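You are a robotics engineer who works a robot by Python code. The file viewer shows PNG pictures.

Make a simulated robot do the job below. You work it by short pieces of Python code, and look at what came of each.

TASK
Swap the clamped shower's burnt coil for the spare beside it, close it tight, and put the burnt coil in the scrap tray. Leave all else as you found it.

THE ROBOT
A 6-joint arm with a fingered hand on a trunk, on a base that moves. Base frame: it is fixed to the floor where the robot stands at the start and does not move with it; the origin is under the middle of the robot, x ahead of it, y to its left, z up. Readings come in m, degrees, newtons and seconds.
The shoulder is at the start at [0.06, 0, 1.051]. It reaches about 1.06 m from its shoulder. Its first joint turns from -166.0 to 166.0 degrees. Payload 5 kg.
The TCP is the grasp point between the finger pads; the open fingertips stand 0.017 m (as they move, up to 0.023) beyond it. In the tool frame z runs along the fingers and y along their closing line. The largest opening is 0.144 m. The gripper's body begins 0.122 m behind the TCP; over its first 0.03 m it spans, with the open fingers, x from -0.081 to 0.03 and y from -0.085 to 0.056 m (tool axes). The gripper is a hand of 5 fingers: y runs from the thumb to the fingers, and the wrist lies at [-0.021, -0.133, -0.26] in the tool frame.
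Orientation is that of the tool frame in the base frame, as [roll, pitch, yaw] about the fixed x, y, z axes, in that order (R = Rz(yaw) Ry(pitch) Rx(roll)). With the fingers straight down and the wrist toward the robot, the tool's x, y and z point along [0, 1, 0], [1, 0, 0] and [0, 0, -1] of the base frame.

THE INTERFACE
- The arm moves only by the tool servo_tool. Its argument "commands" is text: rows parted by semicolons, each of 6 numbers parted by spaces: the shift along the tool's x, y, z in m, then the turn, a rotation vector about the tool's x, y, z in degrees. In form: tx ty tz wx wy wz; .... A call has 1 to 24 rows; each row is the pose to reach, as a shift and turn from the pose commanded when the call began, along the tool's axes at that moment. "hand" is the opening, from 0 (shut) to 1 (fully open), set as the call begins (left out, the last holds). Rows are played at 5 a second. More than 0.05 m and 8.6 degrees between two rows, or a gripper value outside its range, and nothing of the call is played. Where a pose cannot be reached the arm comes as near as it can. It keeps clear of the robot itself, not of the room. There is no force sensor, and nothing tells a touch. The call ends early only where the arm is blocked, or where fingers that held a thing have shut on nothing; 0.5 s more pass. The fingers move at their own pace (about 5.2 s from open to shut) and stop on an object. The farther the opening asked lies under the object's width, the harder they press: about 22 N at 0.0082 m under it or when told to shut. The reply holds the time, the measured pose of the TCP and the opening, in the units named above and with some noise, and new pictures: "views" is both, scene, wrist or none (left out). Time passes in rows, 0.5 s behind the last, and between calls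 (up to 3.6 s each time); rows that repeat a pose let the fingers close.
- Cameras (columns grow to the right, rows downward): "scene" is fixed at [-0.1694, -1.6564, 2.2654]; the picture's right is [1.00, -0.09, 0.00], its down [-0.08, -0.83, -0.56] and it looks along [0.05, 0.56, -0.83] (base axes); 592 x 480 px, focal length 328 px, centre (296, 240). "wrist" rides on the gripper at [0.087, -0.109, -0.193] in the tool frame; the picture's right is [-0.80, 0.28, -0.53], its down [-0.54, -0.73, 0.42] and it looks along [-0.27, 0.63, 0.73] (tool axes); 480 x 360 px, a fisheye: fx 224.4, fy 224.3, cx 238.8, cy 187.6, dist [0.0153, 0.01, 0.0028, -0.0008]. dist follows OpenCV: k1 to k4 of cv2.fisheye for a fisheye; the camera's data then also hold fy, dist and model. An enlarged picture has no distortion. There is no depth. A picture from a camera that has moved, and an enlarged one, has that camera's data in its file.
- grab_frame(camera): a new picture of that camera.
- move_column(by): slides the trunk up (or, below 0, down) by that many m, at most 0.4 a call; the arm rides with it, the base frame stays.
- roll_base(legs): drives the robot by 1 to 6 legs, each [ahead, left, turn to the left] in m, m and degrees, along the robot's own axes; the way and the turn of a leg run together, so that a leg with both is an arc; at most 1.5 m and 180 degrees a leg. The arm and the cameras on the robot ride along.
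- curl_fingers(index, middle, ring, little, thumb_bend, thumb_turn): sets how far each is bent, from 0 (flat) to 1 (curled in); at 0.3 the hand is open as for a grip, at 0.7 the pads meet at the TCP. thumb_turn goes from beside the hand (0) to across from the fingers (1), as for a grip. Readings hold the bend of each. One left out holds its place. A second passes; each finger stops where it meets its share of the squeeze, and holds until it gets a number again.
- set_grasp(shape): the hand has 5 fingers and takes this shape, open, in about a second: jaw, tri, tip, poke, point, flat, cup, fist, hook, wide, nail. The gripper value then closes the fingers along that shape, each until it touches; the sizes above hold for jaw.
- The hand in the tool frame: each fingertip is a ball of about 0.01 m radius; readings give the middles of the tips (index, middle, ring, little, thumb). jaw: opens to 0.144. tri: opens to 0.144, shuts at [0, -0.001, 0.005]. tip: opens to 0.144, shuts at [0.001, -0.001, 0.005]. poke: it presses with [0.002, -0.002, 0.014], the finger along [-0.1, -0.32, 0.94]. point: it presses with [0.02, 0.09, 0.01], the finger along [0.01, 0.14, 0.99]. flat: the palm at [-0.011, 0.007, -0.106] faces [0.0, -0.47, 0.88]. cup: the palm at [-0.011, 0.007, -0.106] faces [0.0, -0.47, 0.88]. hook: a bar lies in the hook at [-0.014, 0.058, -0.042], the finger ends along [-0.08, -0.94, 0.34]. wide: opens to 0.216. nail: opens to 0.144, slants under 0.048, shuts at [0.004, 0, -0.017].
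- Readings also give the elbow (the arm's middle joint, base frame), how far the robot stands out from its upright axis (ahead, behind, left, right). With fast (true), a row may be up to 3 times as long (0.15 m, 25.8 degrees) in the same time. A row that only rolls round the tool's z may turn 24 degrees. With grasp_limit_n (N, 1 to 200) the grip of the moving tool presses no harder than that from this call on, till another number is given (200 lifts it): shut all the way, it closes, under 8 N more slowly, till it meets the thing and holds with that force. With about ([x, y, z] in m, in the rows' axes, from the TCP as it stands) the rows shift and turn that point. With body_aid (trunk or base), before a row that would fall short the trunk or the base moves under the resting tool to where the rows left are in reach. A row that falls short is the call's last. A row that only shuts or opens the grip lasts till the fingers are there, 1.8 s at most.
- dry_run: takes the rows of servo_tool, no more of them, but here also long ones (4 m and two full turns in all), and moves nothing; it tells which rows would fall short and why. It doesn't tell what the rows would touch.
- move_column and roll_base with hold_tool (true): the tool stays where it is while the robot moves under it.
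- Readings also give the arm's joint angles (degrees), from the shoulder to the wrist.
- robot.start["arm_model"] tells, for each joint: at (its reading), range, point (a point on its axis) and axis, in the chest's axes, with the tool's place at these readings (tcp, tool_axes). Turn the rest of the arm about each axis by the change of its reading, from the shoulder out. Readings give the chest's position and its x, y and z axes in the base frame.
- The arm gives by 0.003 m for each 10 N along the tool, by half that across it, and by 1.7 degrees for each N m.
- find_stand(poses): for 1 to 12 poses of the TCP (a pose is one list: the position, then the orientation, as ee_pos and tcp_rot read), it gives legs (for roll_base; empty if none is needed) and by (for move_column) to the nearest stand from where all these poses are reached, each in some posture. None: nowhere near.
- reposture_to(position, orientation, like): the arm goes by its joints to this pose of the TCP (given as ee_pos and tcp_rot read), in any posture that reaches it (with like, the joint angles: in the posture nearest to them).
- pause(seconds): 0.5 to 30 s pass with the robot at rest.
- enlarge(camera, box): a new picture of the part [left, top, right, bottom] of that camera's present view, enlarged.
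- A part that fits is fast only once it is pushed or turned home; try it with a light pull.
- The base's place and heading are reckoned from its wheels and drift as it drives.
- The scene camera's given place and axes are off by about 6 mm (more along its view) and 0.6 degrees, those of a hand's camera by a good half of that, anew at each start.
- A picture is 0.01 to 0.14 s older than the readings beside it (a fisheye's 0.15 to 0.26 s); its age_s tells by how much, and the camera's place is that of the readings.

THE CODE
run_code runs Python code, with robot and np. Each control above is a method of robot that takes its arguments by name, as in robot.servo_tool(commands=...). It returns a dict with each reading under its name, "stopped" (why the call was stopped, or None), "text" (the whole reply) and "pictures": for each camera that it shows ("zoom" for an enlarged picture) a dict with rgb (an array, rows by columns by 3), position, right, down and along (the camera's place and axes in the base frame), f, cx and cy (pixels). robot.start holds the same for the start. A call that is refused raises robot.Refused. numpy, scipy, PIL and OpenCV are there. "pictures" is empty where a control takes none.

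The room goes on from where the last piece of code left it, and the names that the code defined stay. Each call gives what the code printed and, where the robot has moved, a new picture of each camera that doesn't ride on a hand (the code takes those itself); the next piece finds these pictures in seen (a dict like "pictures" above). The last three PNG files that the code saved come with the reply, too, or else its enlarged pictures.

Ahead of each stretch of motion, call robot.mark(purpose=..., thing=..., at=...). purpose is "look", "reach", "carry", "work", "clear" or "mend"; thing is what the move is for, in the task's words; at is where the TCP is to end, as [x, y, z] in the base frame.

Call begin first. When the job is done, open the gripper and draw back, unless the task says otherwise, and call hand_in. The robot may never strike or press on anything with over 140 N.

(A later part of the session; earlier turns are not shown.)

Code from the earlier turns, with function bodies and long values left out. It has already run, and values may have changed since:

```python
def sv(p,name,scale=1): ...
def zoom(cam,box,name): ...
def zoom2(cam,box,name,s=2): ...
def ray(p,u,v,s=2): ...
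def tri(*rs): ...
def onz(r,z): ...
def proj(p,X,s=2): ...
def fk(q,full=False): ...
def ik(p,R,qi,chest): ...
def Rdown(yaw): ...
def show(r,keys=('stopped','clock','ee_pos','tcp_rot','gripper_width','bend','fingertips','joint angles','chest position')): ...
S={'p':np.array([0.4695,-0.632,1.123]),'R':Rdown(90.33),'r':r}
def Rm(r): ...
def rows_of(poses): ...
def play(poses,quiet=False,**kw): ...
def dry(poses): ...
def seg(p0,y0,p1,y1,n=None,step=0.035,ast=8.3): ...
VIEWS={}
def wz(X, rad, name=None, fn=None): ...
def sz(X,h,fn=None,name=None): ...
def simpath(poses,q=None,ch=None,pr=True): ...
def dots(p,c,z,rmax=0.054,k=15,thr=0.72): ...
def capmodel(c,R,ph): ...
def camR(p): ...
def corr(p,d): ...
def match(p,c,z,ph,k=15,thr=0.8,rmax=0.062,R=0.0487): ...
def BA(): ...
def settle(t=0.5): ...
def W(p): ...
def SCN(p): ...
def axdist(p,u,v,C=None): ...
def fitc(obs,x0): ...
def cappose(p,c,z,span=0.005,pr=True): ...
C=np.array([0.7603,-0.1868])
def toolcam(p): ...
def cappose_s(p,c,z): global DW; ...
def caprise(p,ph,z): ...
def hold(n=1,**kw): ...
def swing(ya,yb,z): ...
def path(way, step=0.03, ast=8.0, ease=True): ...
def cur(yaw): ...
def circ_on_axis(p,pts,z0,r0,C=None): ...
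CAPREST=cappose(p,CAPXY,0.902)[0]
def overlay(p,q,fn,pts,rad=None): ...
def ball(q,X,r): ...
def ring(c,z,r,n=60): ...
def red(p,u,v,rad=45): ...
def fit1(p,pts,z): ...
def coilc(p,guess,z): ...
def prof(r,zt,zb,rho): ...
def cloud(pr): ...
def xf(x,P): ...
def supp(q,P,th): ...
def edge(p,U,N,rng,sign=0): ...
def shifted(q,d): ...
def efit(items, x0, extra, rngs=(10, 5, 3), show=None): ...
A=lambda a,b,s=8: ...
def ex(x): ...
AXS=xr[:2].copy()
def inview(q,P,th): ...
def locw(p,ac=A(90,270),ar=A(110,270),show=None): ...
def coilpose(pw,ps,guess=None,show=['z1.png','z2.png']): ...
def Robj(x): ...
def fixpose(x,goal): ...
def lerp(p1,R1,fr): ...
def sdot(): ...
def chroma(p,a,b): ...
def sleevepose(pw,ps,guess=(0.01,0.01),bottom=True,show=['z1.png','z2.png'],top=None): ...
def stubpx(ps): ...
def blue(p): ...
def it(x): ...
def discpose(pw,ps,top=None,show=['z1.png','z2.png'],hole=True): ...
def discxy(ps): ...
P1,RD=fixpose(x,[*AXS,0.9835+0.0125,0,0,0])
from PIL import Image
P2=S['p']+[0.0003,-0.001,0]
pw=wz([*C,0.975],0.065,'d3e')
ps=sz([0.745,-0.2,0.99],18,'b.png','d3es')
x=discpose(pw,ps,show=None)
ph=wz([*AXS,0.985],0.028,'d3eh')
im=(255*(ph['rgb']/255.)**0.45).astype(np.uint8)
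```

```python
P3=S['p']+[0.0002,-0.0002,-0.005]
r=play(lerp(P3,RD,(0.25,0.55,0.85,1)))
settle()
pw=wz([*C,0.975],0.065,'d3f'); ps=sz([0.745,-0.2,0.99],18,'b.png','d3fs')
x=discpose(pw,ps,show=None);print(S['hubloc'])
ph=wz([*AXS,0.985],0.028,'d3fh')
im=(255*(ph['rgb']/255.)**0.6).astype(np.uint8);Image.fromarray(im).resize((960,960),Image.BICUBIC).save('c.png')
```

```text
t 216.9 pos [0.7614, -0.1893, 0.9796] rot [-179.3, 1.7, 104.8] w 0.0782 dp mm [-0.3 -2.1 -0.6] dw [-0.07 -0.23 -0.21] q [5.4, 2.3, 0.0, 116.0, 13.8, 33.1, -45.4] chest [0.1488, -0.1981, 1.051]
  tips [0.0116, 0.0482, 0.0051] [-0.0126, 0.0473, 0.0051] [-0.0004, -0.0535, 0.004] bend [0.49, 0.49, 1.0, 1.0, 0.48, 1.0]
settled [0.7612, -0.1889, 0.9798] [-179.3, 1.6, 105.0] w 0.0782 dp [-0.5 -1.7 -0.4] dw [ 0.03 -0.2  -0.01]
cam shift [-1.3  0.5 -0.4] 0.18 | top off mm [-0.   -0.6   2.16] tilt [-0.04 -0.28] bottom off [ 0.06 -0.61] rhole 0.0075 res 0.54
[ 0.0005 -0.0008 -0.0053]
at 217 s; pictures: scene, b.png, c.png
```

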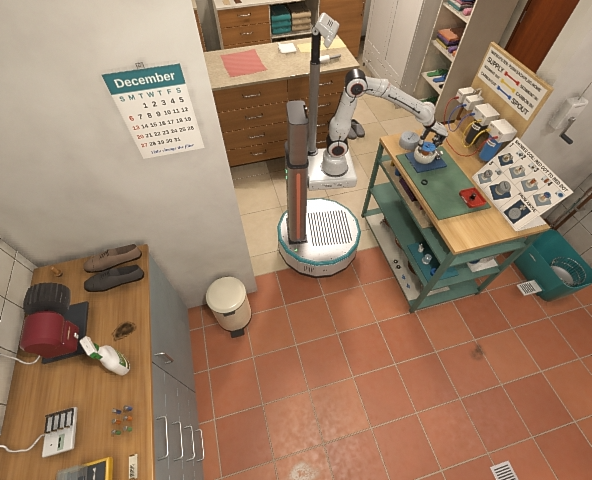

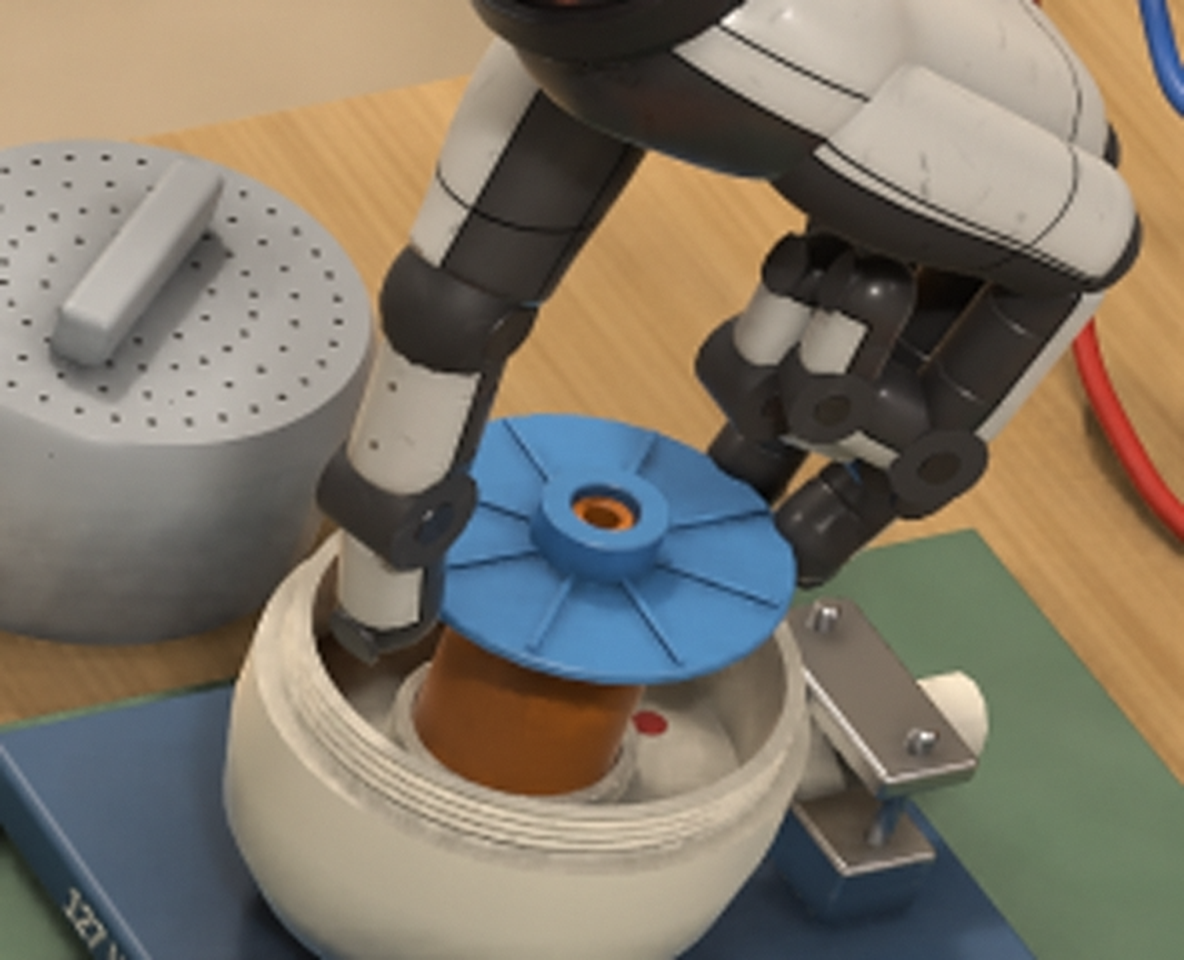

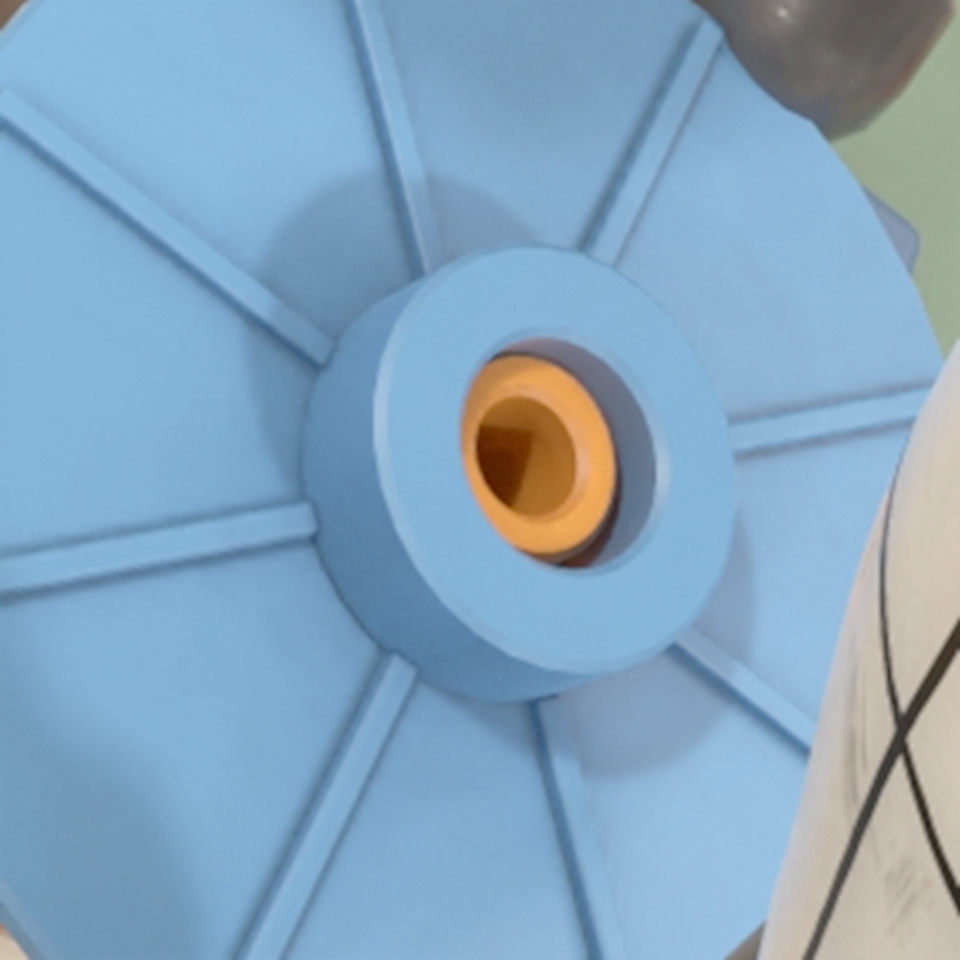

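```python
P4=S['p']+[0.0,0.0005,-0.0018]
r=play(lerp(P4,RD,(0.5,0.85,1)))
settle()
pw=wz([*C,0.975],0.065,'d3g'); ps=sz([0.745,-0.2,0.99],18,'b.png','d3gs')
x=discpose(pw,ps,show=None);print(S['hubloc'],discxy(ps),stubpx(ps))
ph=wz([*AXS,0.985],0.028,'d3gh')
im=(255*(ph['rgb']/255.)**0.6).astype(np.uint8);Image.fromarray(im).resize((960,960),Image.BICUBIC).save('c.png')
print(list(VIEWS))
```

```text
t 218.3 pos [0.7616, -0.1874, 0.9781] rot [-179.3, 1.6, 105.0] w 0.0782 dp mm [-0.1 -0.7 -0.3] dw [ 0.03 -0.2  -0.01] q [5.2, 2.3, 0.0, 116.1, 13.7, 32.9, -45.0] chest [0.1487, -0.1981, 1.051]
  tips [0.0116, 0.0482, 0.0051] [-0.0126, 0.0473, 0.0051] [-0.0004, -0.0535, 0.004] bend [0.49, 0.49, 1.0, 1.0, 0.48, 1.0]
settled [0.7616, -0.1874, 0.9781] [-179.3, 1.6, 105.0] w 0.0782 dp [-0.1 -0.7 -0.3] dw [ 0.03 -0.2  -0.01]
cam shift [ 0.5 -0.8 -0.4] 0.11 | top off mm [-0.32  0.36  1.3 ] tilt [ 0.2  -0.23] bottom off [-0.27  0.4 ] rhole 0.0075 res 0.57
[ 0.0003 -0.0009 -0.0055] (array([0.97, 1.93]), np.float64(0.81)) [-0.33 -0.61]
['c1', 'c2', 's2', 'c3', 'c3b', 's3', 'g1', 'g2', 'sc30', 'g3', 'sc110', 'g4', 'sc195', 'g5', 'g6', 'g7', 'lift', 'g8', 'g9', 'open1', 'g10', 'd1', 'sd1', 'd2', 'sd2', 'd3', 'sd3', 'd4', 'd5', 'sd5', 'd6', 'sd6', 'open2', 'd7', 'd8', 'sd8', 'e1', 'se1', 'e2', 'e3', 'se3', 'e4', 'se4', 'open3', 'e5', 'se5', 'e6', 'se6', 'b1', 'sb1', 'b2', 'sb2', 'b3', 'sb3', 't1', 'st1', 'open4', 't2', 'st2', 'n1', 'sn1', 'st3', 'n2', 'n3', 'n4', 'sn4', 'n5', 'sn5', 'n6', 'sn6', 'n7', 'sn7', 'n8', 'sn8', 'f1', 'open5', 'f2', 'f3', 'f4', 'sf4', 'f5', 'sf5', 'f6', 'sf6', 'sf7', 'f8', 'sf8', 'h1', 'sh1', 'h2', 'sh2', 'h3', 'sh3', 'h4', 'sh4', 'h5', 'sh5', 'h6', 'sh6', 'h7', 'sh7', 'h8', 'sh8', 'h9', 'sh9', 'i1', 'si1', 'i2', 'si2', 'i3', 'si3', 'i4', 'si4', 'j1', 'sj1', 'j2',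 'sj2', 'j3', 'sj3', 'j4', 'sj4', 'j5', 'sj5', 'd3a', 'd3as', 'd3b', 'd3bs', 'd3c', 'd3cs', 'd3d', 'd3ds', 'd3dh', 'd3e', 'd3es', 'd3eh', 'd3f', 'd3fs', 'd3fh', 'd3g', 'd3gs', 'd3gh']
at 219 s; pictures: scene, b.png, c.png
```

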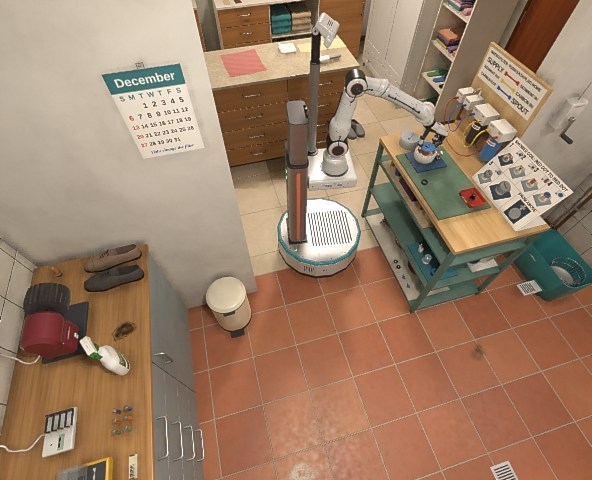

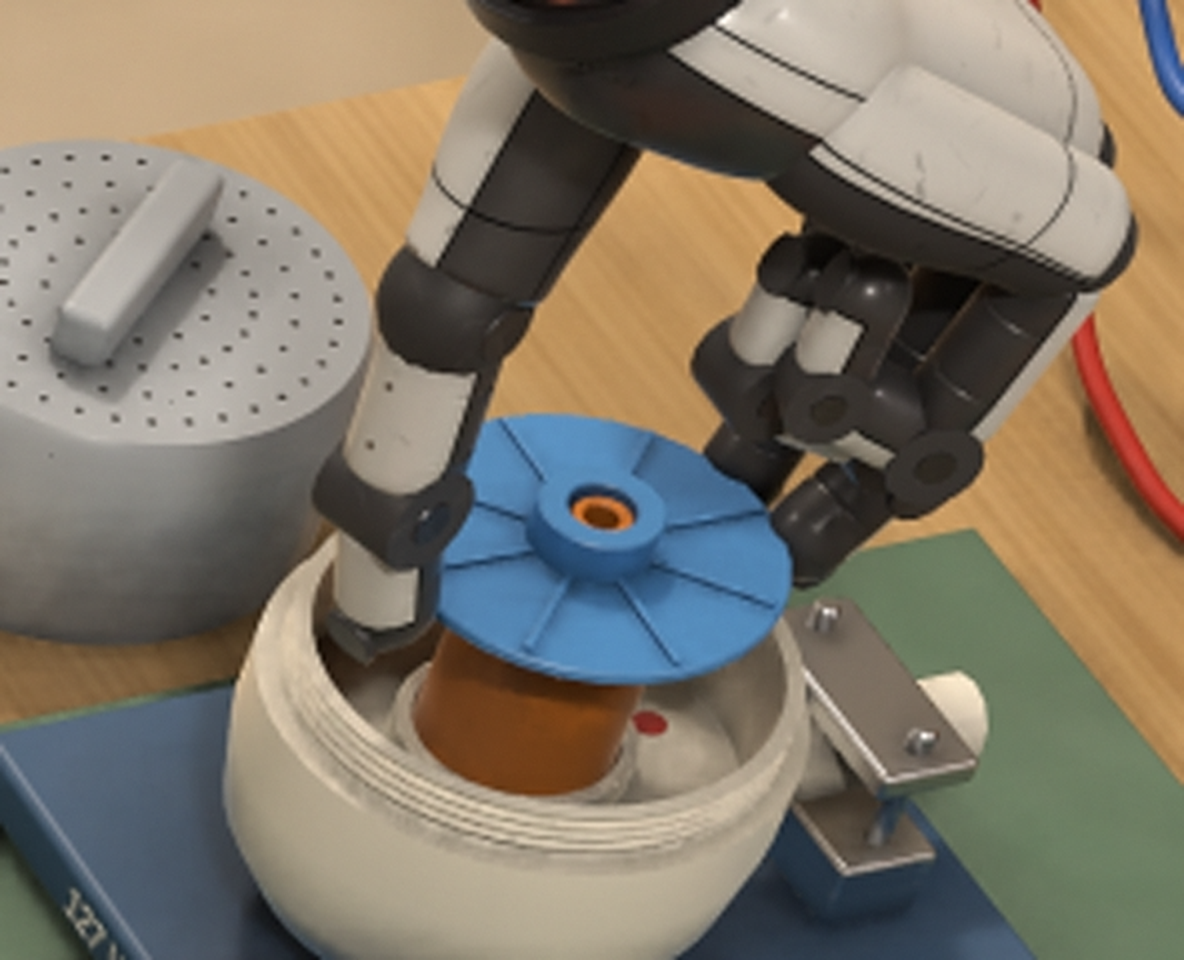

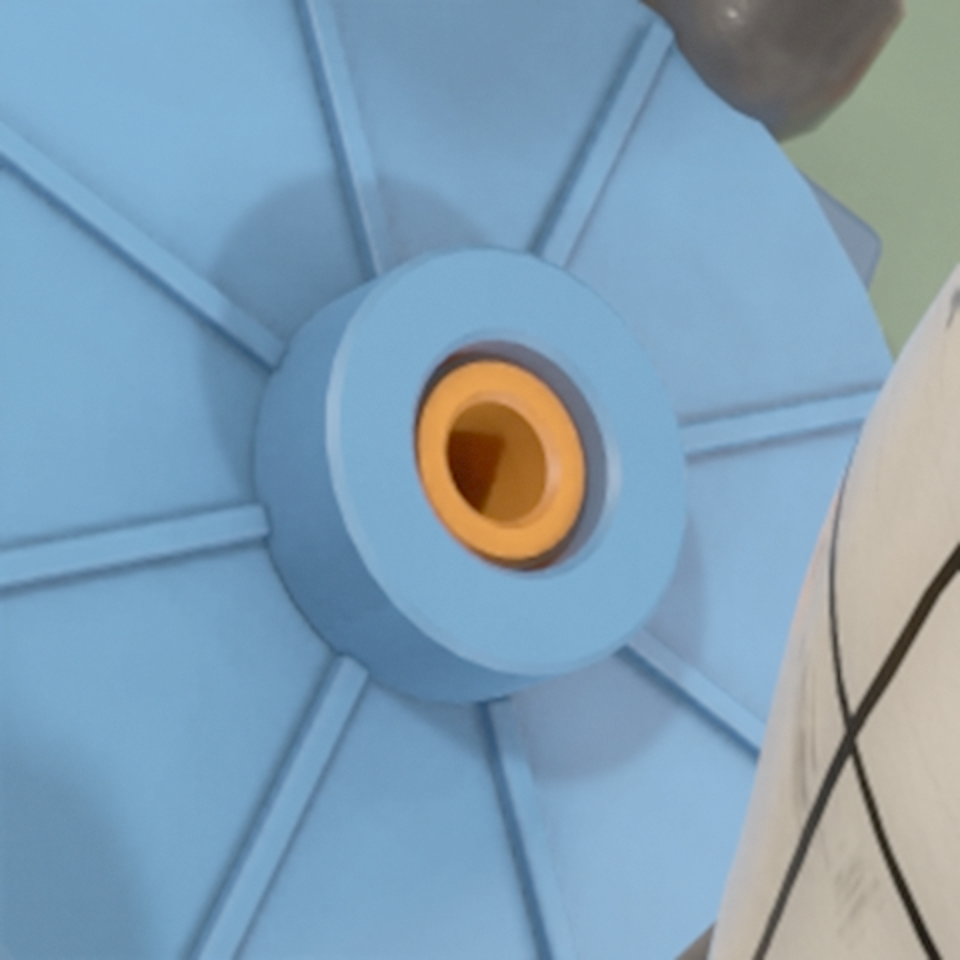

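```python
robot.mark(purpose='clear',thing='blue disc of the shower',at=[*S['p'][:2],1.006])
r=hold(1,hand=0.64)
if r['gripper_width']<0.088: r=hold(2)
pw=wz([*C,0.975],0.065,'d3h','a.png'); ps=sz([0.745,-0.2,0.99],18,'b.png','d3hs')
x=discpose(pw,ps,show=None);print(S['hubloc'],discxy(ps),stubpx(ps))
sv(VIEWS['sd1'],'c.png',2);print(discxy(VIEWS['sd1']),stubpx(VIEWS['sd1']))
```

```text
t 220.3 pos [0.7616, -0.1874, 0.9782] rot [-179.3, 1.6, 105.0] w 0.0907 dp mm [-0.1 -0.7 -0.2] dw [ 0.03 -0.2  -0.01] q [5.2, 2.2, 0.0, 116.1, 13.7, 32.9, -45.1] chest [0.1487, -0.1981, 1.051]
  tips [0.0128, 0.0556, 0.0054] [-0.0129, 0.0558, 0.0052] [-0.0006, -0.0582, 0.0046] bend [0.44, 0.45, 0.96, 0.97, 0.45, 0.99]
cam shift [ 0.4 -0.8 -0.2] 0.05 | top off mm [-0.22  0.35 -0.17] tilt [-0.06 -0.25] bottom off [-0.17  0.34] rhole 0.0076 res 0.52
[ 0.0002 -0.0007 -0.0037] (array([-0.1 ,  0.21]), np.float64(0.48)) [-0.31 -0.55]
(array([ 0.28, -0.17]), np.float64(0.46)) [-0.31 -0.77]
at 220 s; pictures: scene, a.png, b.png, c.png
```

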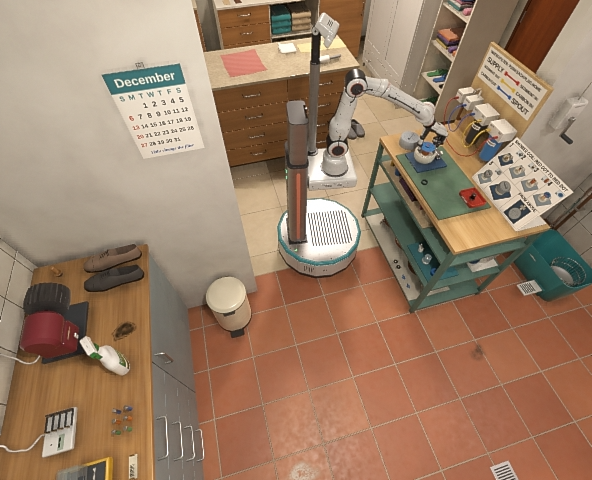

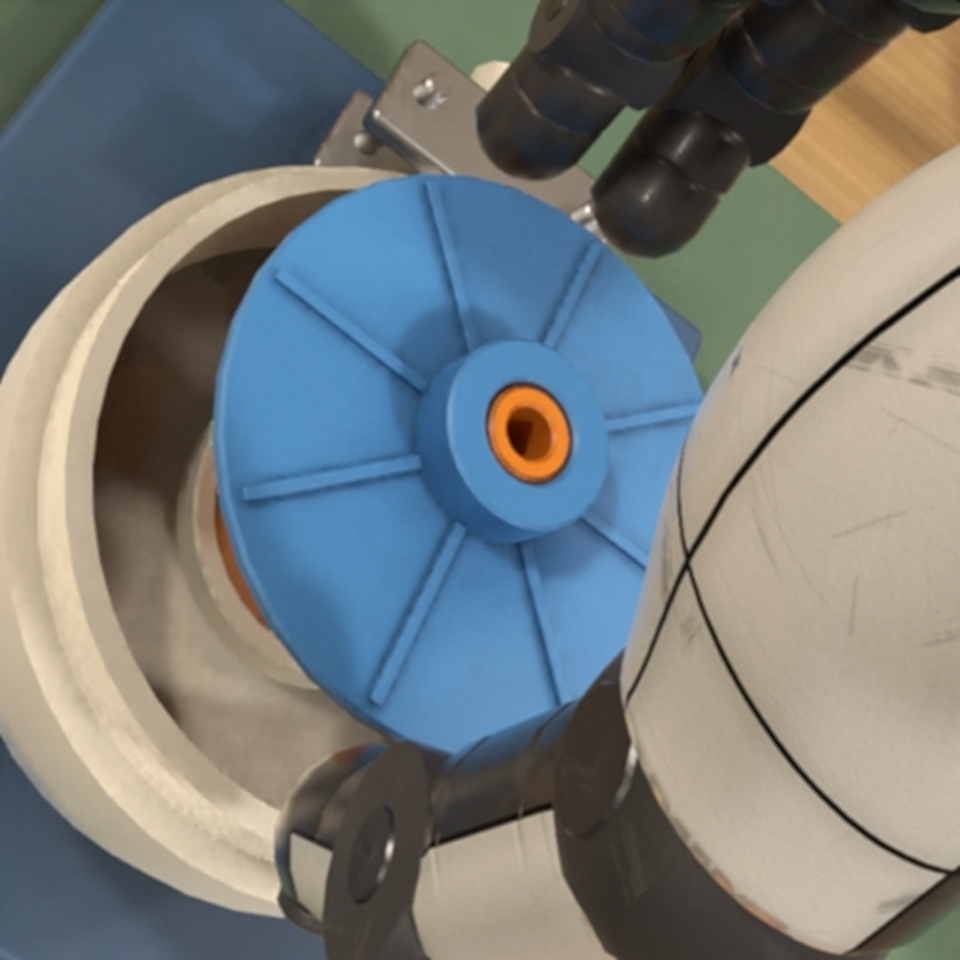

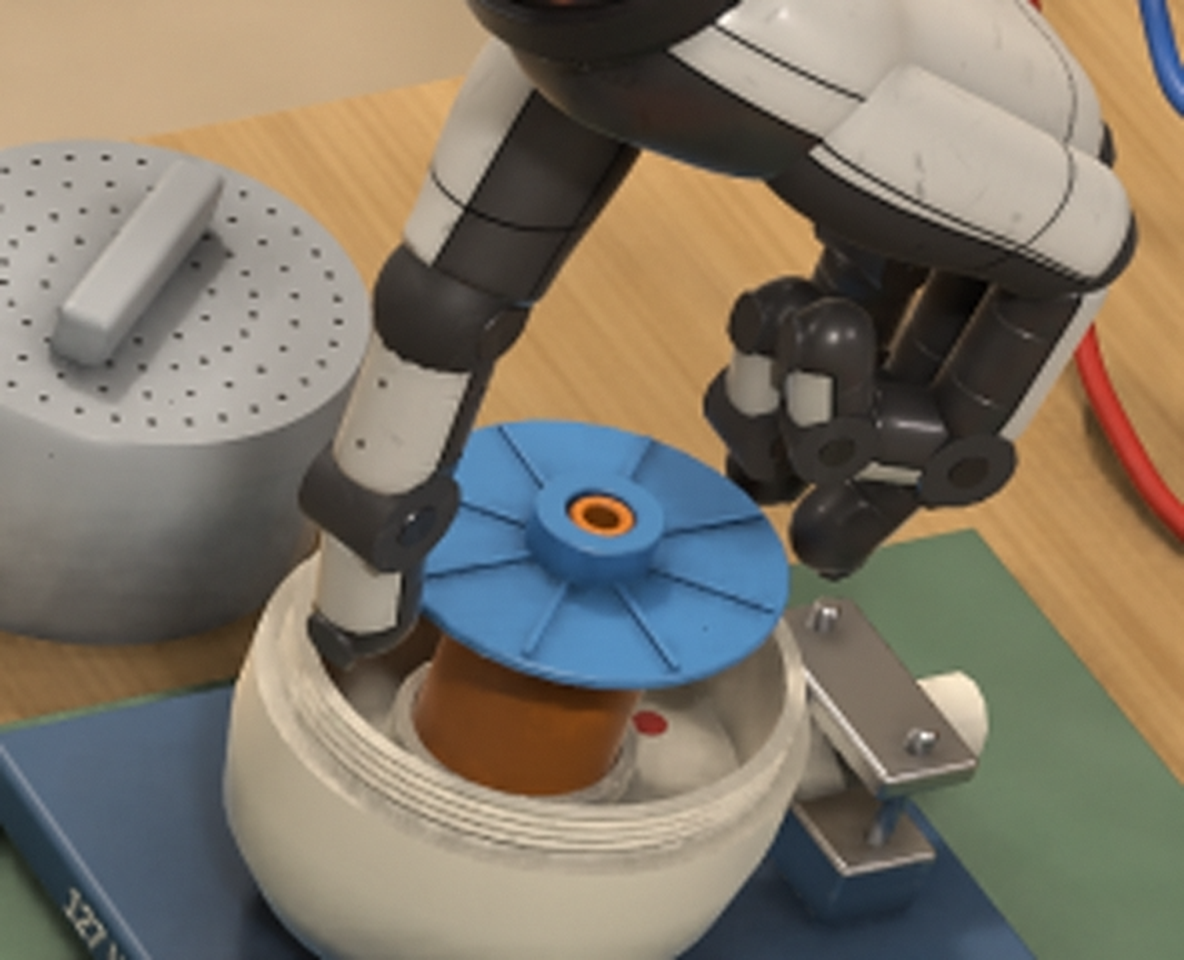

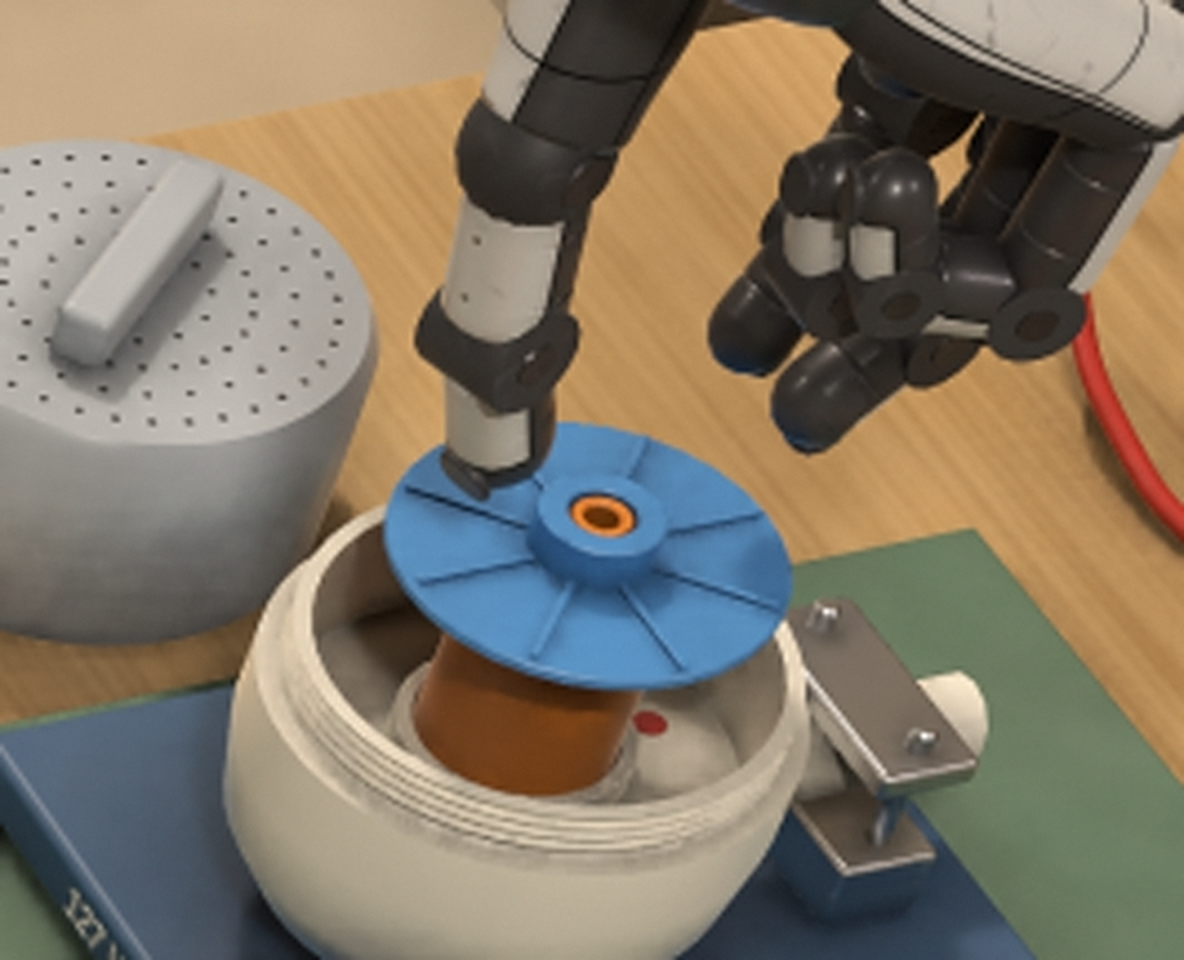

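```python
PD=S['p'].copy()
robot.mark(purpose='work',thing='blue disc of the shower',at=[*PD[:2],0.994])
r=play(lerp(np.array([*PD[:2],1.006]),Rdown(105),(0.3,0.7,1)))
r=hold(1,hand=0.0,grasp_limit_n=10)
if r['gripper_width']>0.008: r=hold(1,hand=0.0)
ps=sz([0.745,-0.2,0.99],18,'b.png','d3is');pw=wz([*C,0.985],0.055,'d3i','a.png');print(discxy(ps))
```

```text
t 221.6 pos [0.7618, -0.1888, 1.0082] rot [-179.8, 0.3, 104.9] w 0.0907 dp mm [ 0.1 -2.1  2.2] dw [-0.34  0.12 -0.1 ] q [6.2, 0.7, 0.0, 113.9, 13.4, 37.5, -46.4] chest [0.1487, -0.1981, 1.051]
  tips [0.0128, 0.0556, 0.0054] [-0.0129, 0.0558, 0.0052] [-0.0006, -0.0582, 0.0046] bend [0.44, 0.45, 0.95, 0.96, 0.45, 0.99]
t 225.3 pos [0.7617, -0.1888, 1.008] rot [-179.8, 0.3, 104.9] w 0.0 dp mm [ 0.  -2.1  2. ] dw [-0.34  0.12 -0.1 ] q [6.2, 0.7, 0.0, 113.9, 13.3, 37.5, -46.3] chest [0.1487, -0.1981, 1.051]
  tips [0.0127, 0.0065, 0.006] [-0.0128, 0.006, 0.0062] [-0.0006, -0.0105, 0.0042] bend [0.7, 0.71, 0.95, 0.96, 0.7, 1.0]
(array([-0.14,  0.15]), np.float64(0.42))
at 225 s; pictures: scene, b.png, a.png
```

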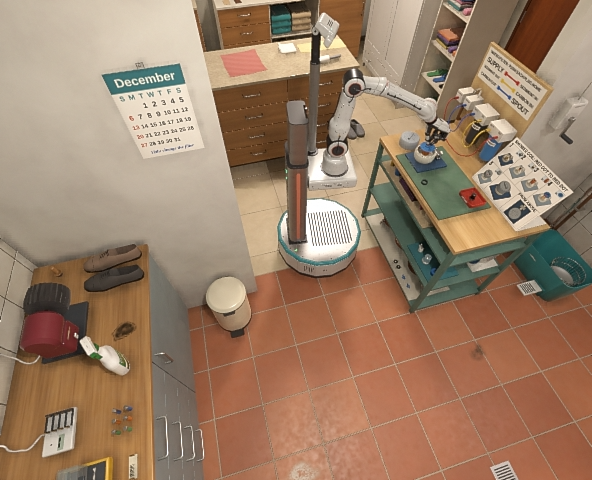

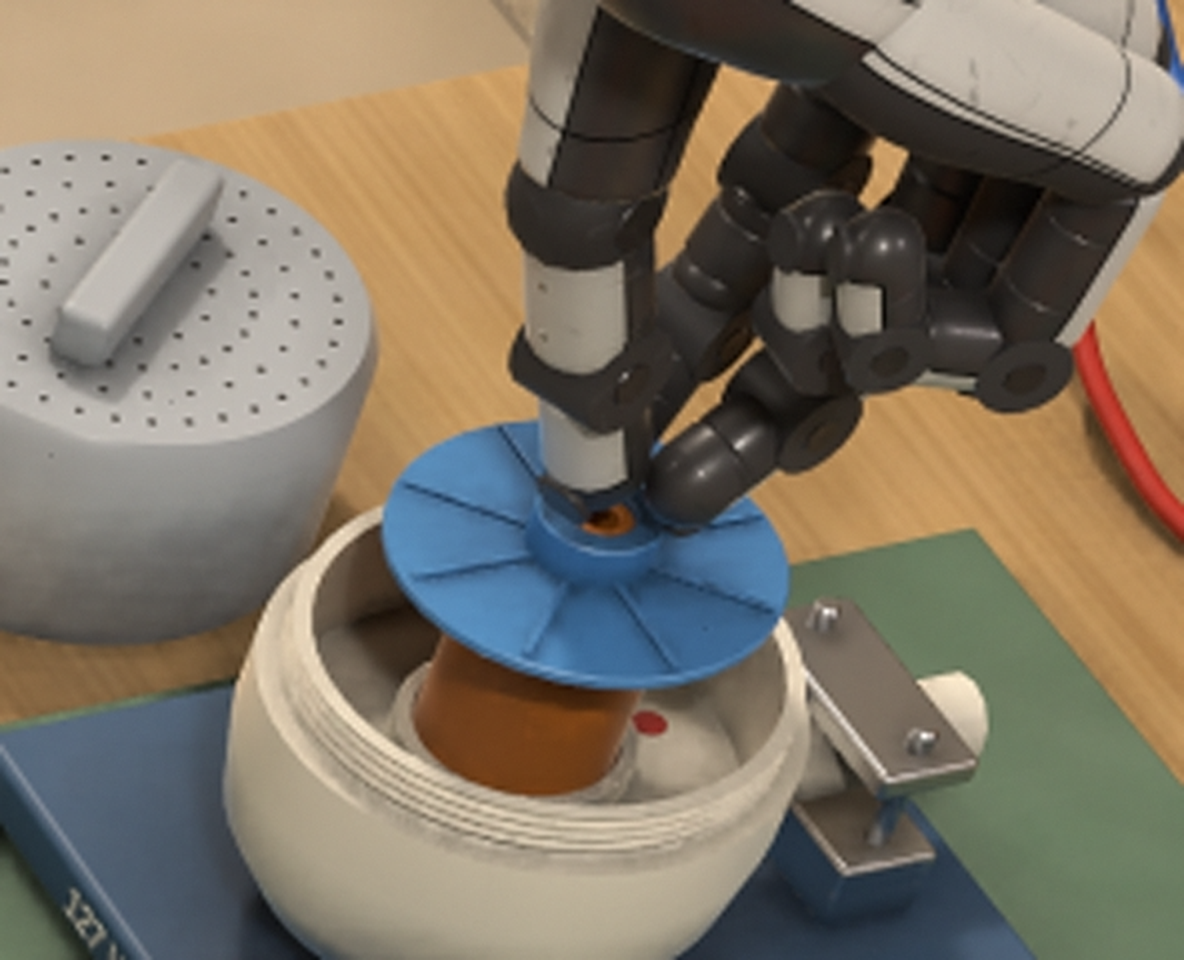

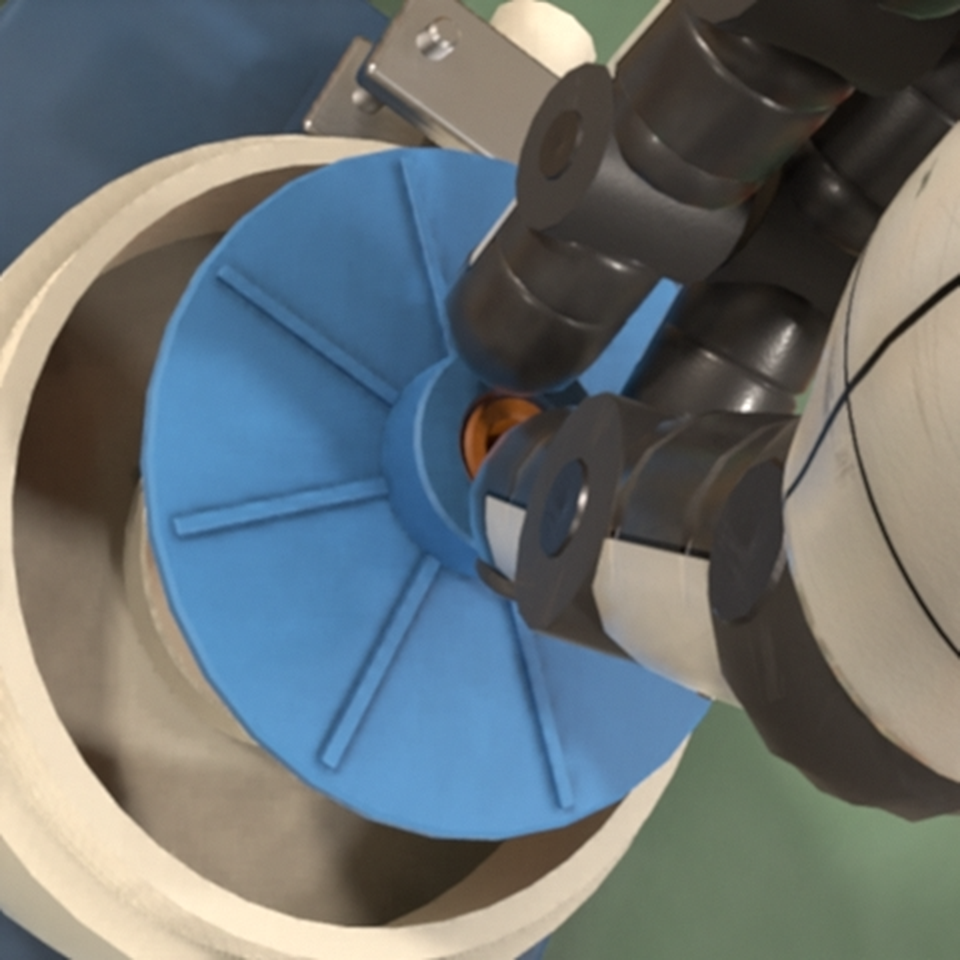

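```python
PX=[0.7612,-0.1865]
r=play([([*PX,z],Rdown(105)) for z in (1.002,0.999,0.997,0.9955,0.995)])
ps=sz([0.745,-0.2,0.99],18,'b.png','d3js');print(discxy(ps))
```

```text
t 226.6 pos [0.7615, -0.1877, 1.0007] rot [-179.9, 0.3, 104.9] w 0.0 dp mm [ 0.3 -1.2  5.7] dw [-0.32  0.02 -0.1 ] q [6.1, 1.1, 0.0, 114.6, 14.3, 36.4, -46.7] chest [0.147, -0.1984, 1.0507]
  tips [0.0122, 0.0042, 0.0049] [-0.0122, 0.0034, 0.0055] [0.0002, -0.0079, 0.0032] bend [0.71, 0.71, 1.0, 1.0, 0.71, 1.0]
(array([0.04, 0.23]), np.float64(0.5))
at 227 s; pictures: scene, b.png
```

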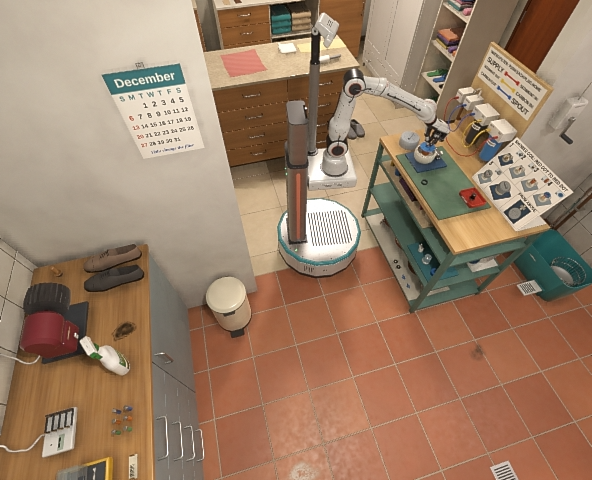

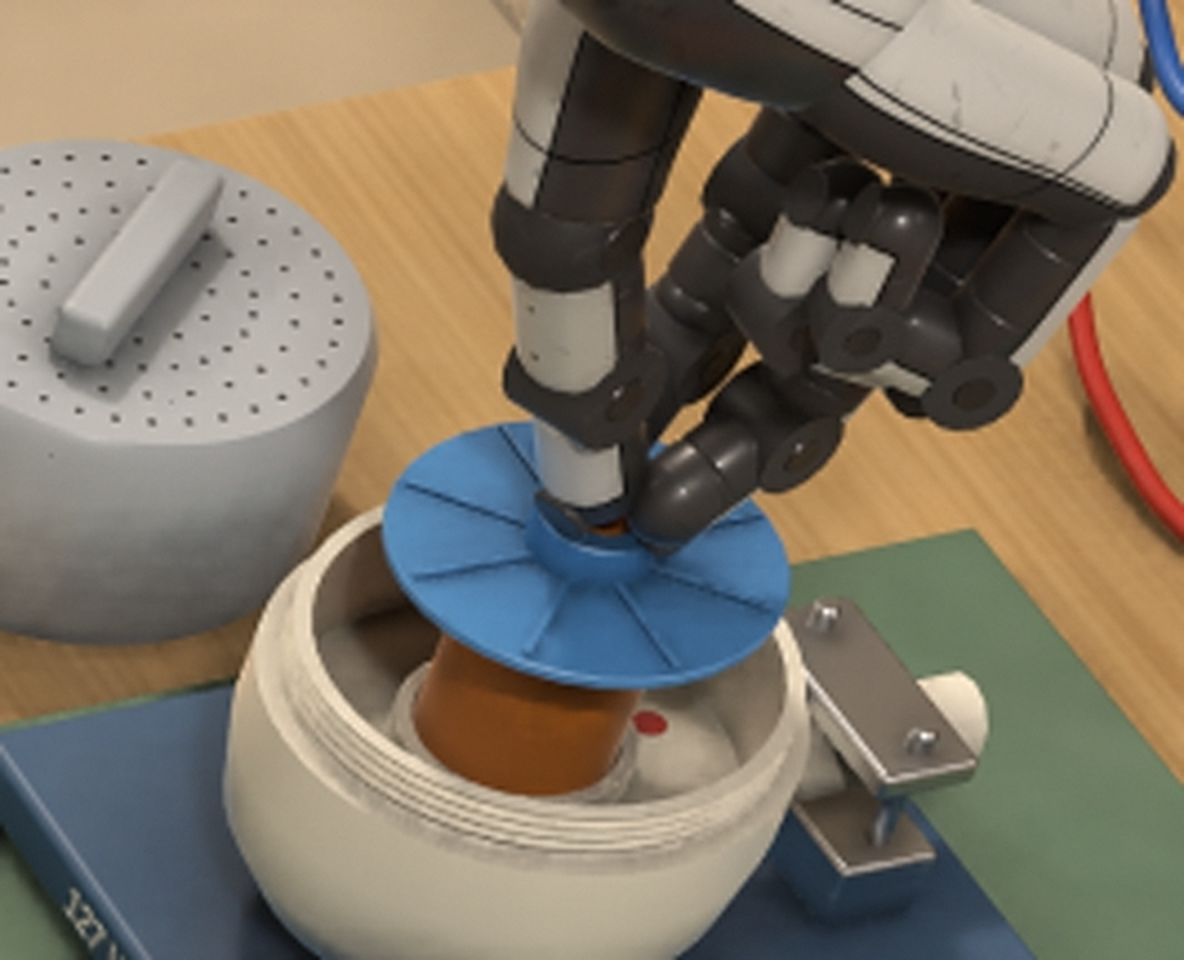

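```python
CG=np.array([0.7371,0.0040])
robot.mark(purpose='reach',thing='cap of the shower',at=[*CG,0.8815])
P=[([*PX,1.006],Rdown(105))]+path([[*PX,1.006,105],[0.759,-0.175,1.025,106],[0.748,-0.08,1.02,118],[*CG,0.965,130],[*CG,0.93,130]],step=0.0135)
print(len(P))
r=play(P,hand=1.0)
ps=sz([0.745,-0.2,0.99],18,'b.png','d3ks');print(discxy(ps),stubpx(ps))
pw=wz([*CG,0.89],0.09,'cap2a','a.png')
```

```text
22
t 231.4 pos [0.7355, 0.0044, 0.9304] rot [-179.8, -0.1, 129.9] w 0.1362 dp mm [-1.6  0.4  0.4] dw [-0.05  0.22 -0.1 ] q [-12.5, 8.8, 0.0, 116.2, 30.4, 30.5, -65.2] chest [0.1485, -0.1975, 1.0501]
  tips [0.0122, 0.0796, 0.0057] [-0.0125, 0.0824, 0.0058] [-0.0002, -0.083, 0.0026] bend [0.31, 0.3, 0.95, 0.96, 0.34, 0.97]
(array([0.07, 0.14]), np.float64(0.47)) [-0.28 -0.87]
at 232 s; pictures: scene, b.png, a.png
```

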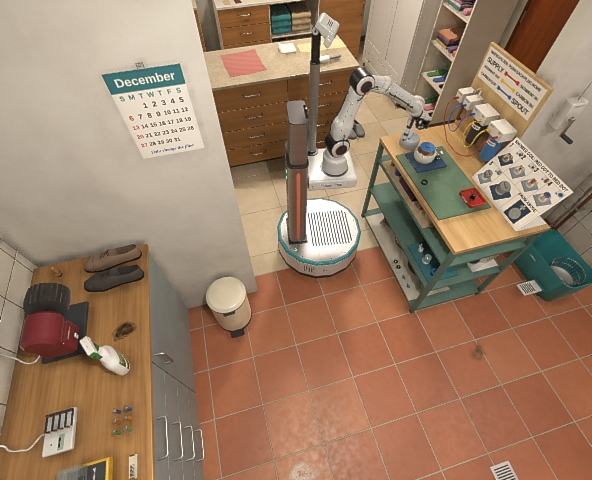

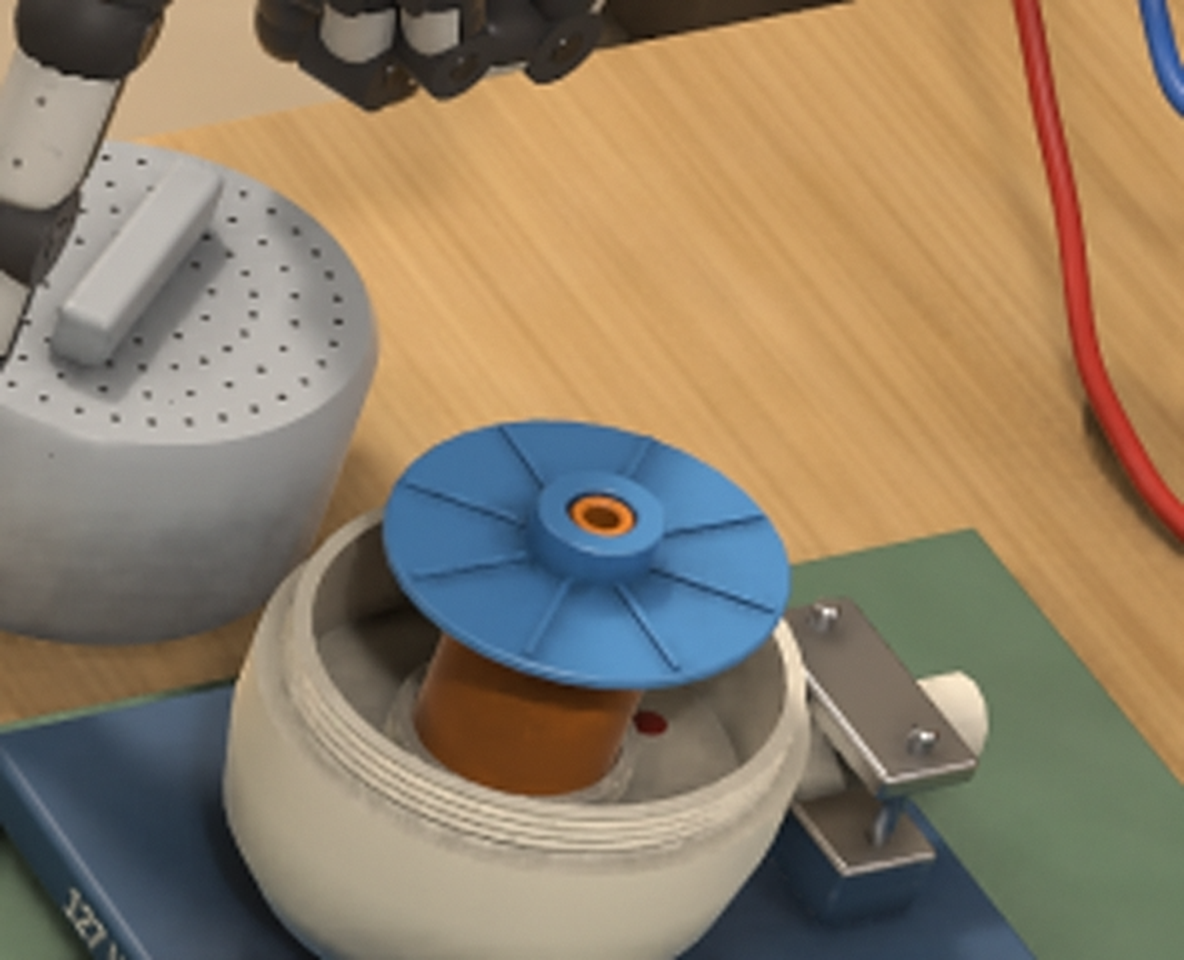

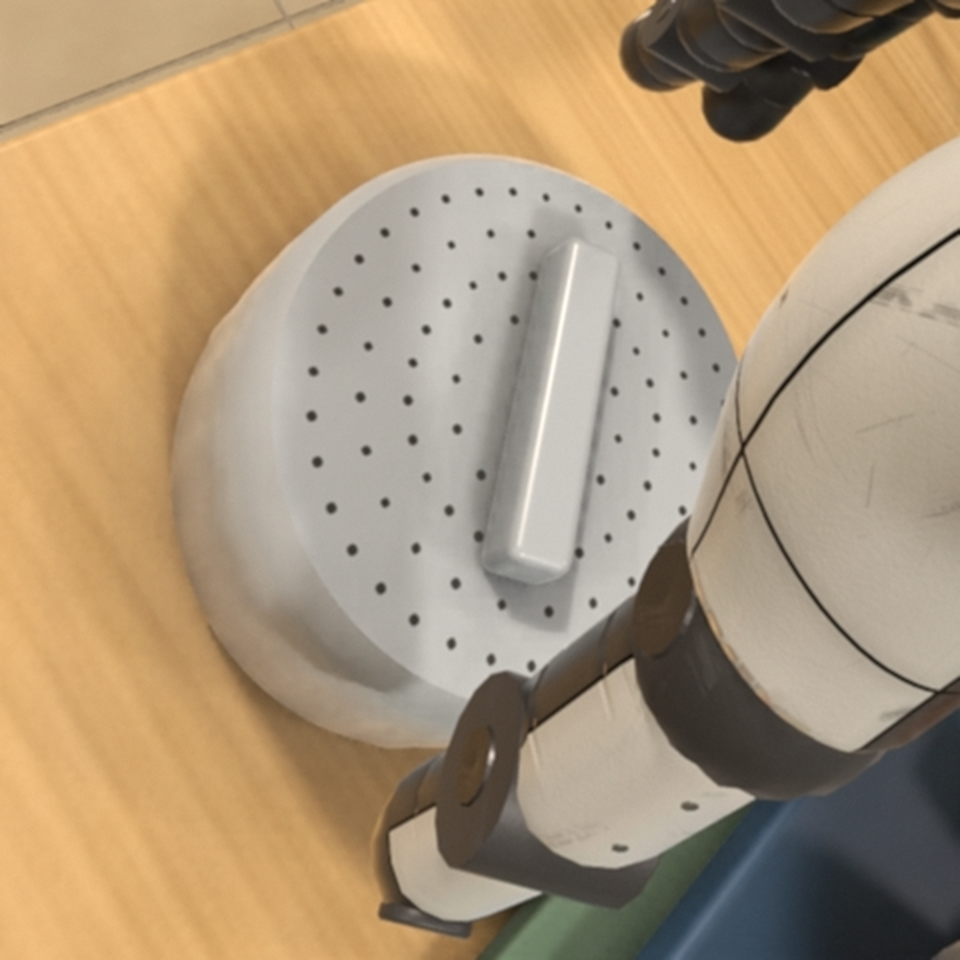

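```python
xc,_,_=cappose(pw,CAPREST[:2],0.8965);t,R=toolcam(pw);print(t,R.T@(xc[:3]-t))
for k in ('g2','g3','g4','g5','g6','g7','g8','g9'):
    p=VIEWS[k]
    try:
        t,R=toolcam(p);rd=p['rd'];xx,_,_=cappose(p,rd['ee_pos'][:2],rd['ee_pos'][2]+0.015,pr=False);print(k,rd['ee_pos'],rd['tcp_rot'],rd['gripper_width'],xx,R.T@(xx[:3]-t),rd['fingertips'][0],rd['fingertips'][4])
    except Exception as e: print(k,e)
```

```text
cap [ 0.736   0.0041  0.8982  0.0341  0.0953 19.7711] n 73 rms 0.1 in tool [-0.0006  0.0003  0.0322] rel yaw mod30 9.9
[0.7353 0.0047 0.9321] [-0.0009  0.0002  0.0339]
g2 [0.7621, -0.1881, 0.977] [179.8, 0.2, 30.1] 0.1137 [ 0.7602 -0.1859  0.9918  0.141   0.0313  0.789 ] [-0.0017  0.0004 -0.0143] [0.0124, 0.0662, 0.0058] [0.0, -0.0692, 0.0043]
g3 [0.7582, -0.1866, 0.9778] [179.9, 0.1, 109.9] 0.1147 [ 0.7611 -0.1882  0.9937 -0.0185 -0.0355 20.2469] [-0.0018  0.001  -0.014 ] [0.0129, 0.0671, 0.0048] [0.0013, -0.0687, 0.0052]
g4 [0.7604, -0.1891, 0.9772] [179.8, -0.1, -165.1] 0.1141 [ 0.7596 -0.1883  0.9941  0.1399  0.064  15.2518] [-0.0015  0.0008 -0.0137] [0.0129, 0.0671, 0.0048] [0.0015, -0.0681, 0.0036]
g5 [0.7603, -0.1863, 0.9774] [179.7, -0.2, -49.8] 0.127 [ 0.7602 -0.1876  0.9938 -0.0117 -0.0597 15.1949] [ 0.0006  0.0013 -0.0146] [0.0116, 0.0704, 0.0068] [-0.0003, -0.0694, 0.0061]
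g6 [0.7596, -0.1855, 0.9788] [179.8, 0.5, 29.9] 0.1276 [ 0.7603 -0.1876  0.9936  0.1028 -0.0097  5.2838] [-0.      0.0016 -0.0138] [0.0116, 0.0704, 0.0068] [-0.0007, -0.0682, 0.0058]
g7 [0.7602, -0.1881, 0.9864] [179.8, 0.1, -165.0] 0.1239 [ 0.7613 -0.1859  1.0013 -0.5364  1.5992 25.7539] [-0.0018  0.001  -0.0128] [0.012, 0.0701, 0.0085] [-0.0007, -0.0686, 0.0046]
g8 [0.7605, -0.1879, 1.0707] [179.8, -0.3, -165.0] 0.1237 [ 0.7601 -0.1868  1.0849 -0.6583  1.555  25.0053] [-0.0012  0.001  -0.0128] [0.012, 0.0701, 0.0085] [0.0013, -0.0689, 0.0045]
g9 [0.7357, 0.0033, 0.8889] [-179.7, 0.2, 130.2] 0.1251 [ 0.7358  0.0047  0.9025  0.0283  0.8701 20.0932] [-0.001   0.0011 -0.0125] [0.0125, 0.0709, 0.0083] [0.0013, -0.0689, 0.0045]
at 232 s; pictures: none, as the robot has not moved
```

```python
CG=np.array([0.7376,0.0034])
r=play(lerp(np.array([*CG,0.8812]),Rdown(130),(0.2,0.5,0.8,0.95,1)))
if r['gripper_width']>0.138 and r['ee_pos'][2]<0.885:
    r=hold(2,hand=0.0,grasp_limit_n=200)
pw=wz([*CG,0.89],0.09,'cap2b','a.png')
xc,_,_=cappose(pw,CAPREST[:2],0.8965);t,R=toolcam(pw);print(t,R.T@(xc[:3]-t))
```

```text
t 235.6 pos [0.739, 0.0027, 0.8794] rot [-179.8, -0.1, 129.9] w 0.1362 dp mm [ 1.4 -0.7 -1.8] dw [-0.05  0.22 -0.1 ] q [-12.3, 13.6, 0.0, 118.2, 42.7, 24.8, -75.5] chest [0.1486, -0.1975, 1.0501]
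  tips [0.0122, 0.0796, 0.0057] [-0.0125, 0.0824, 0.0058] [-0.0002, -0.083, 0.0026] bend [0.31, 0.3, 0.95, 0.96, 0.34, 0.97]
cap [ 0.7358  0.0034  0.8968  0.0545  0.0781 19.8209] n 54 rms 0.14 in tool [ 0.0026 -0.0021 -0.0174] rel yaw mod30 9.9
[0.7373 0.0031 0.8802] [ 0.0012 -0.001  -0.0166]
at 236 s; pictures: scene, a.png
```

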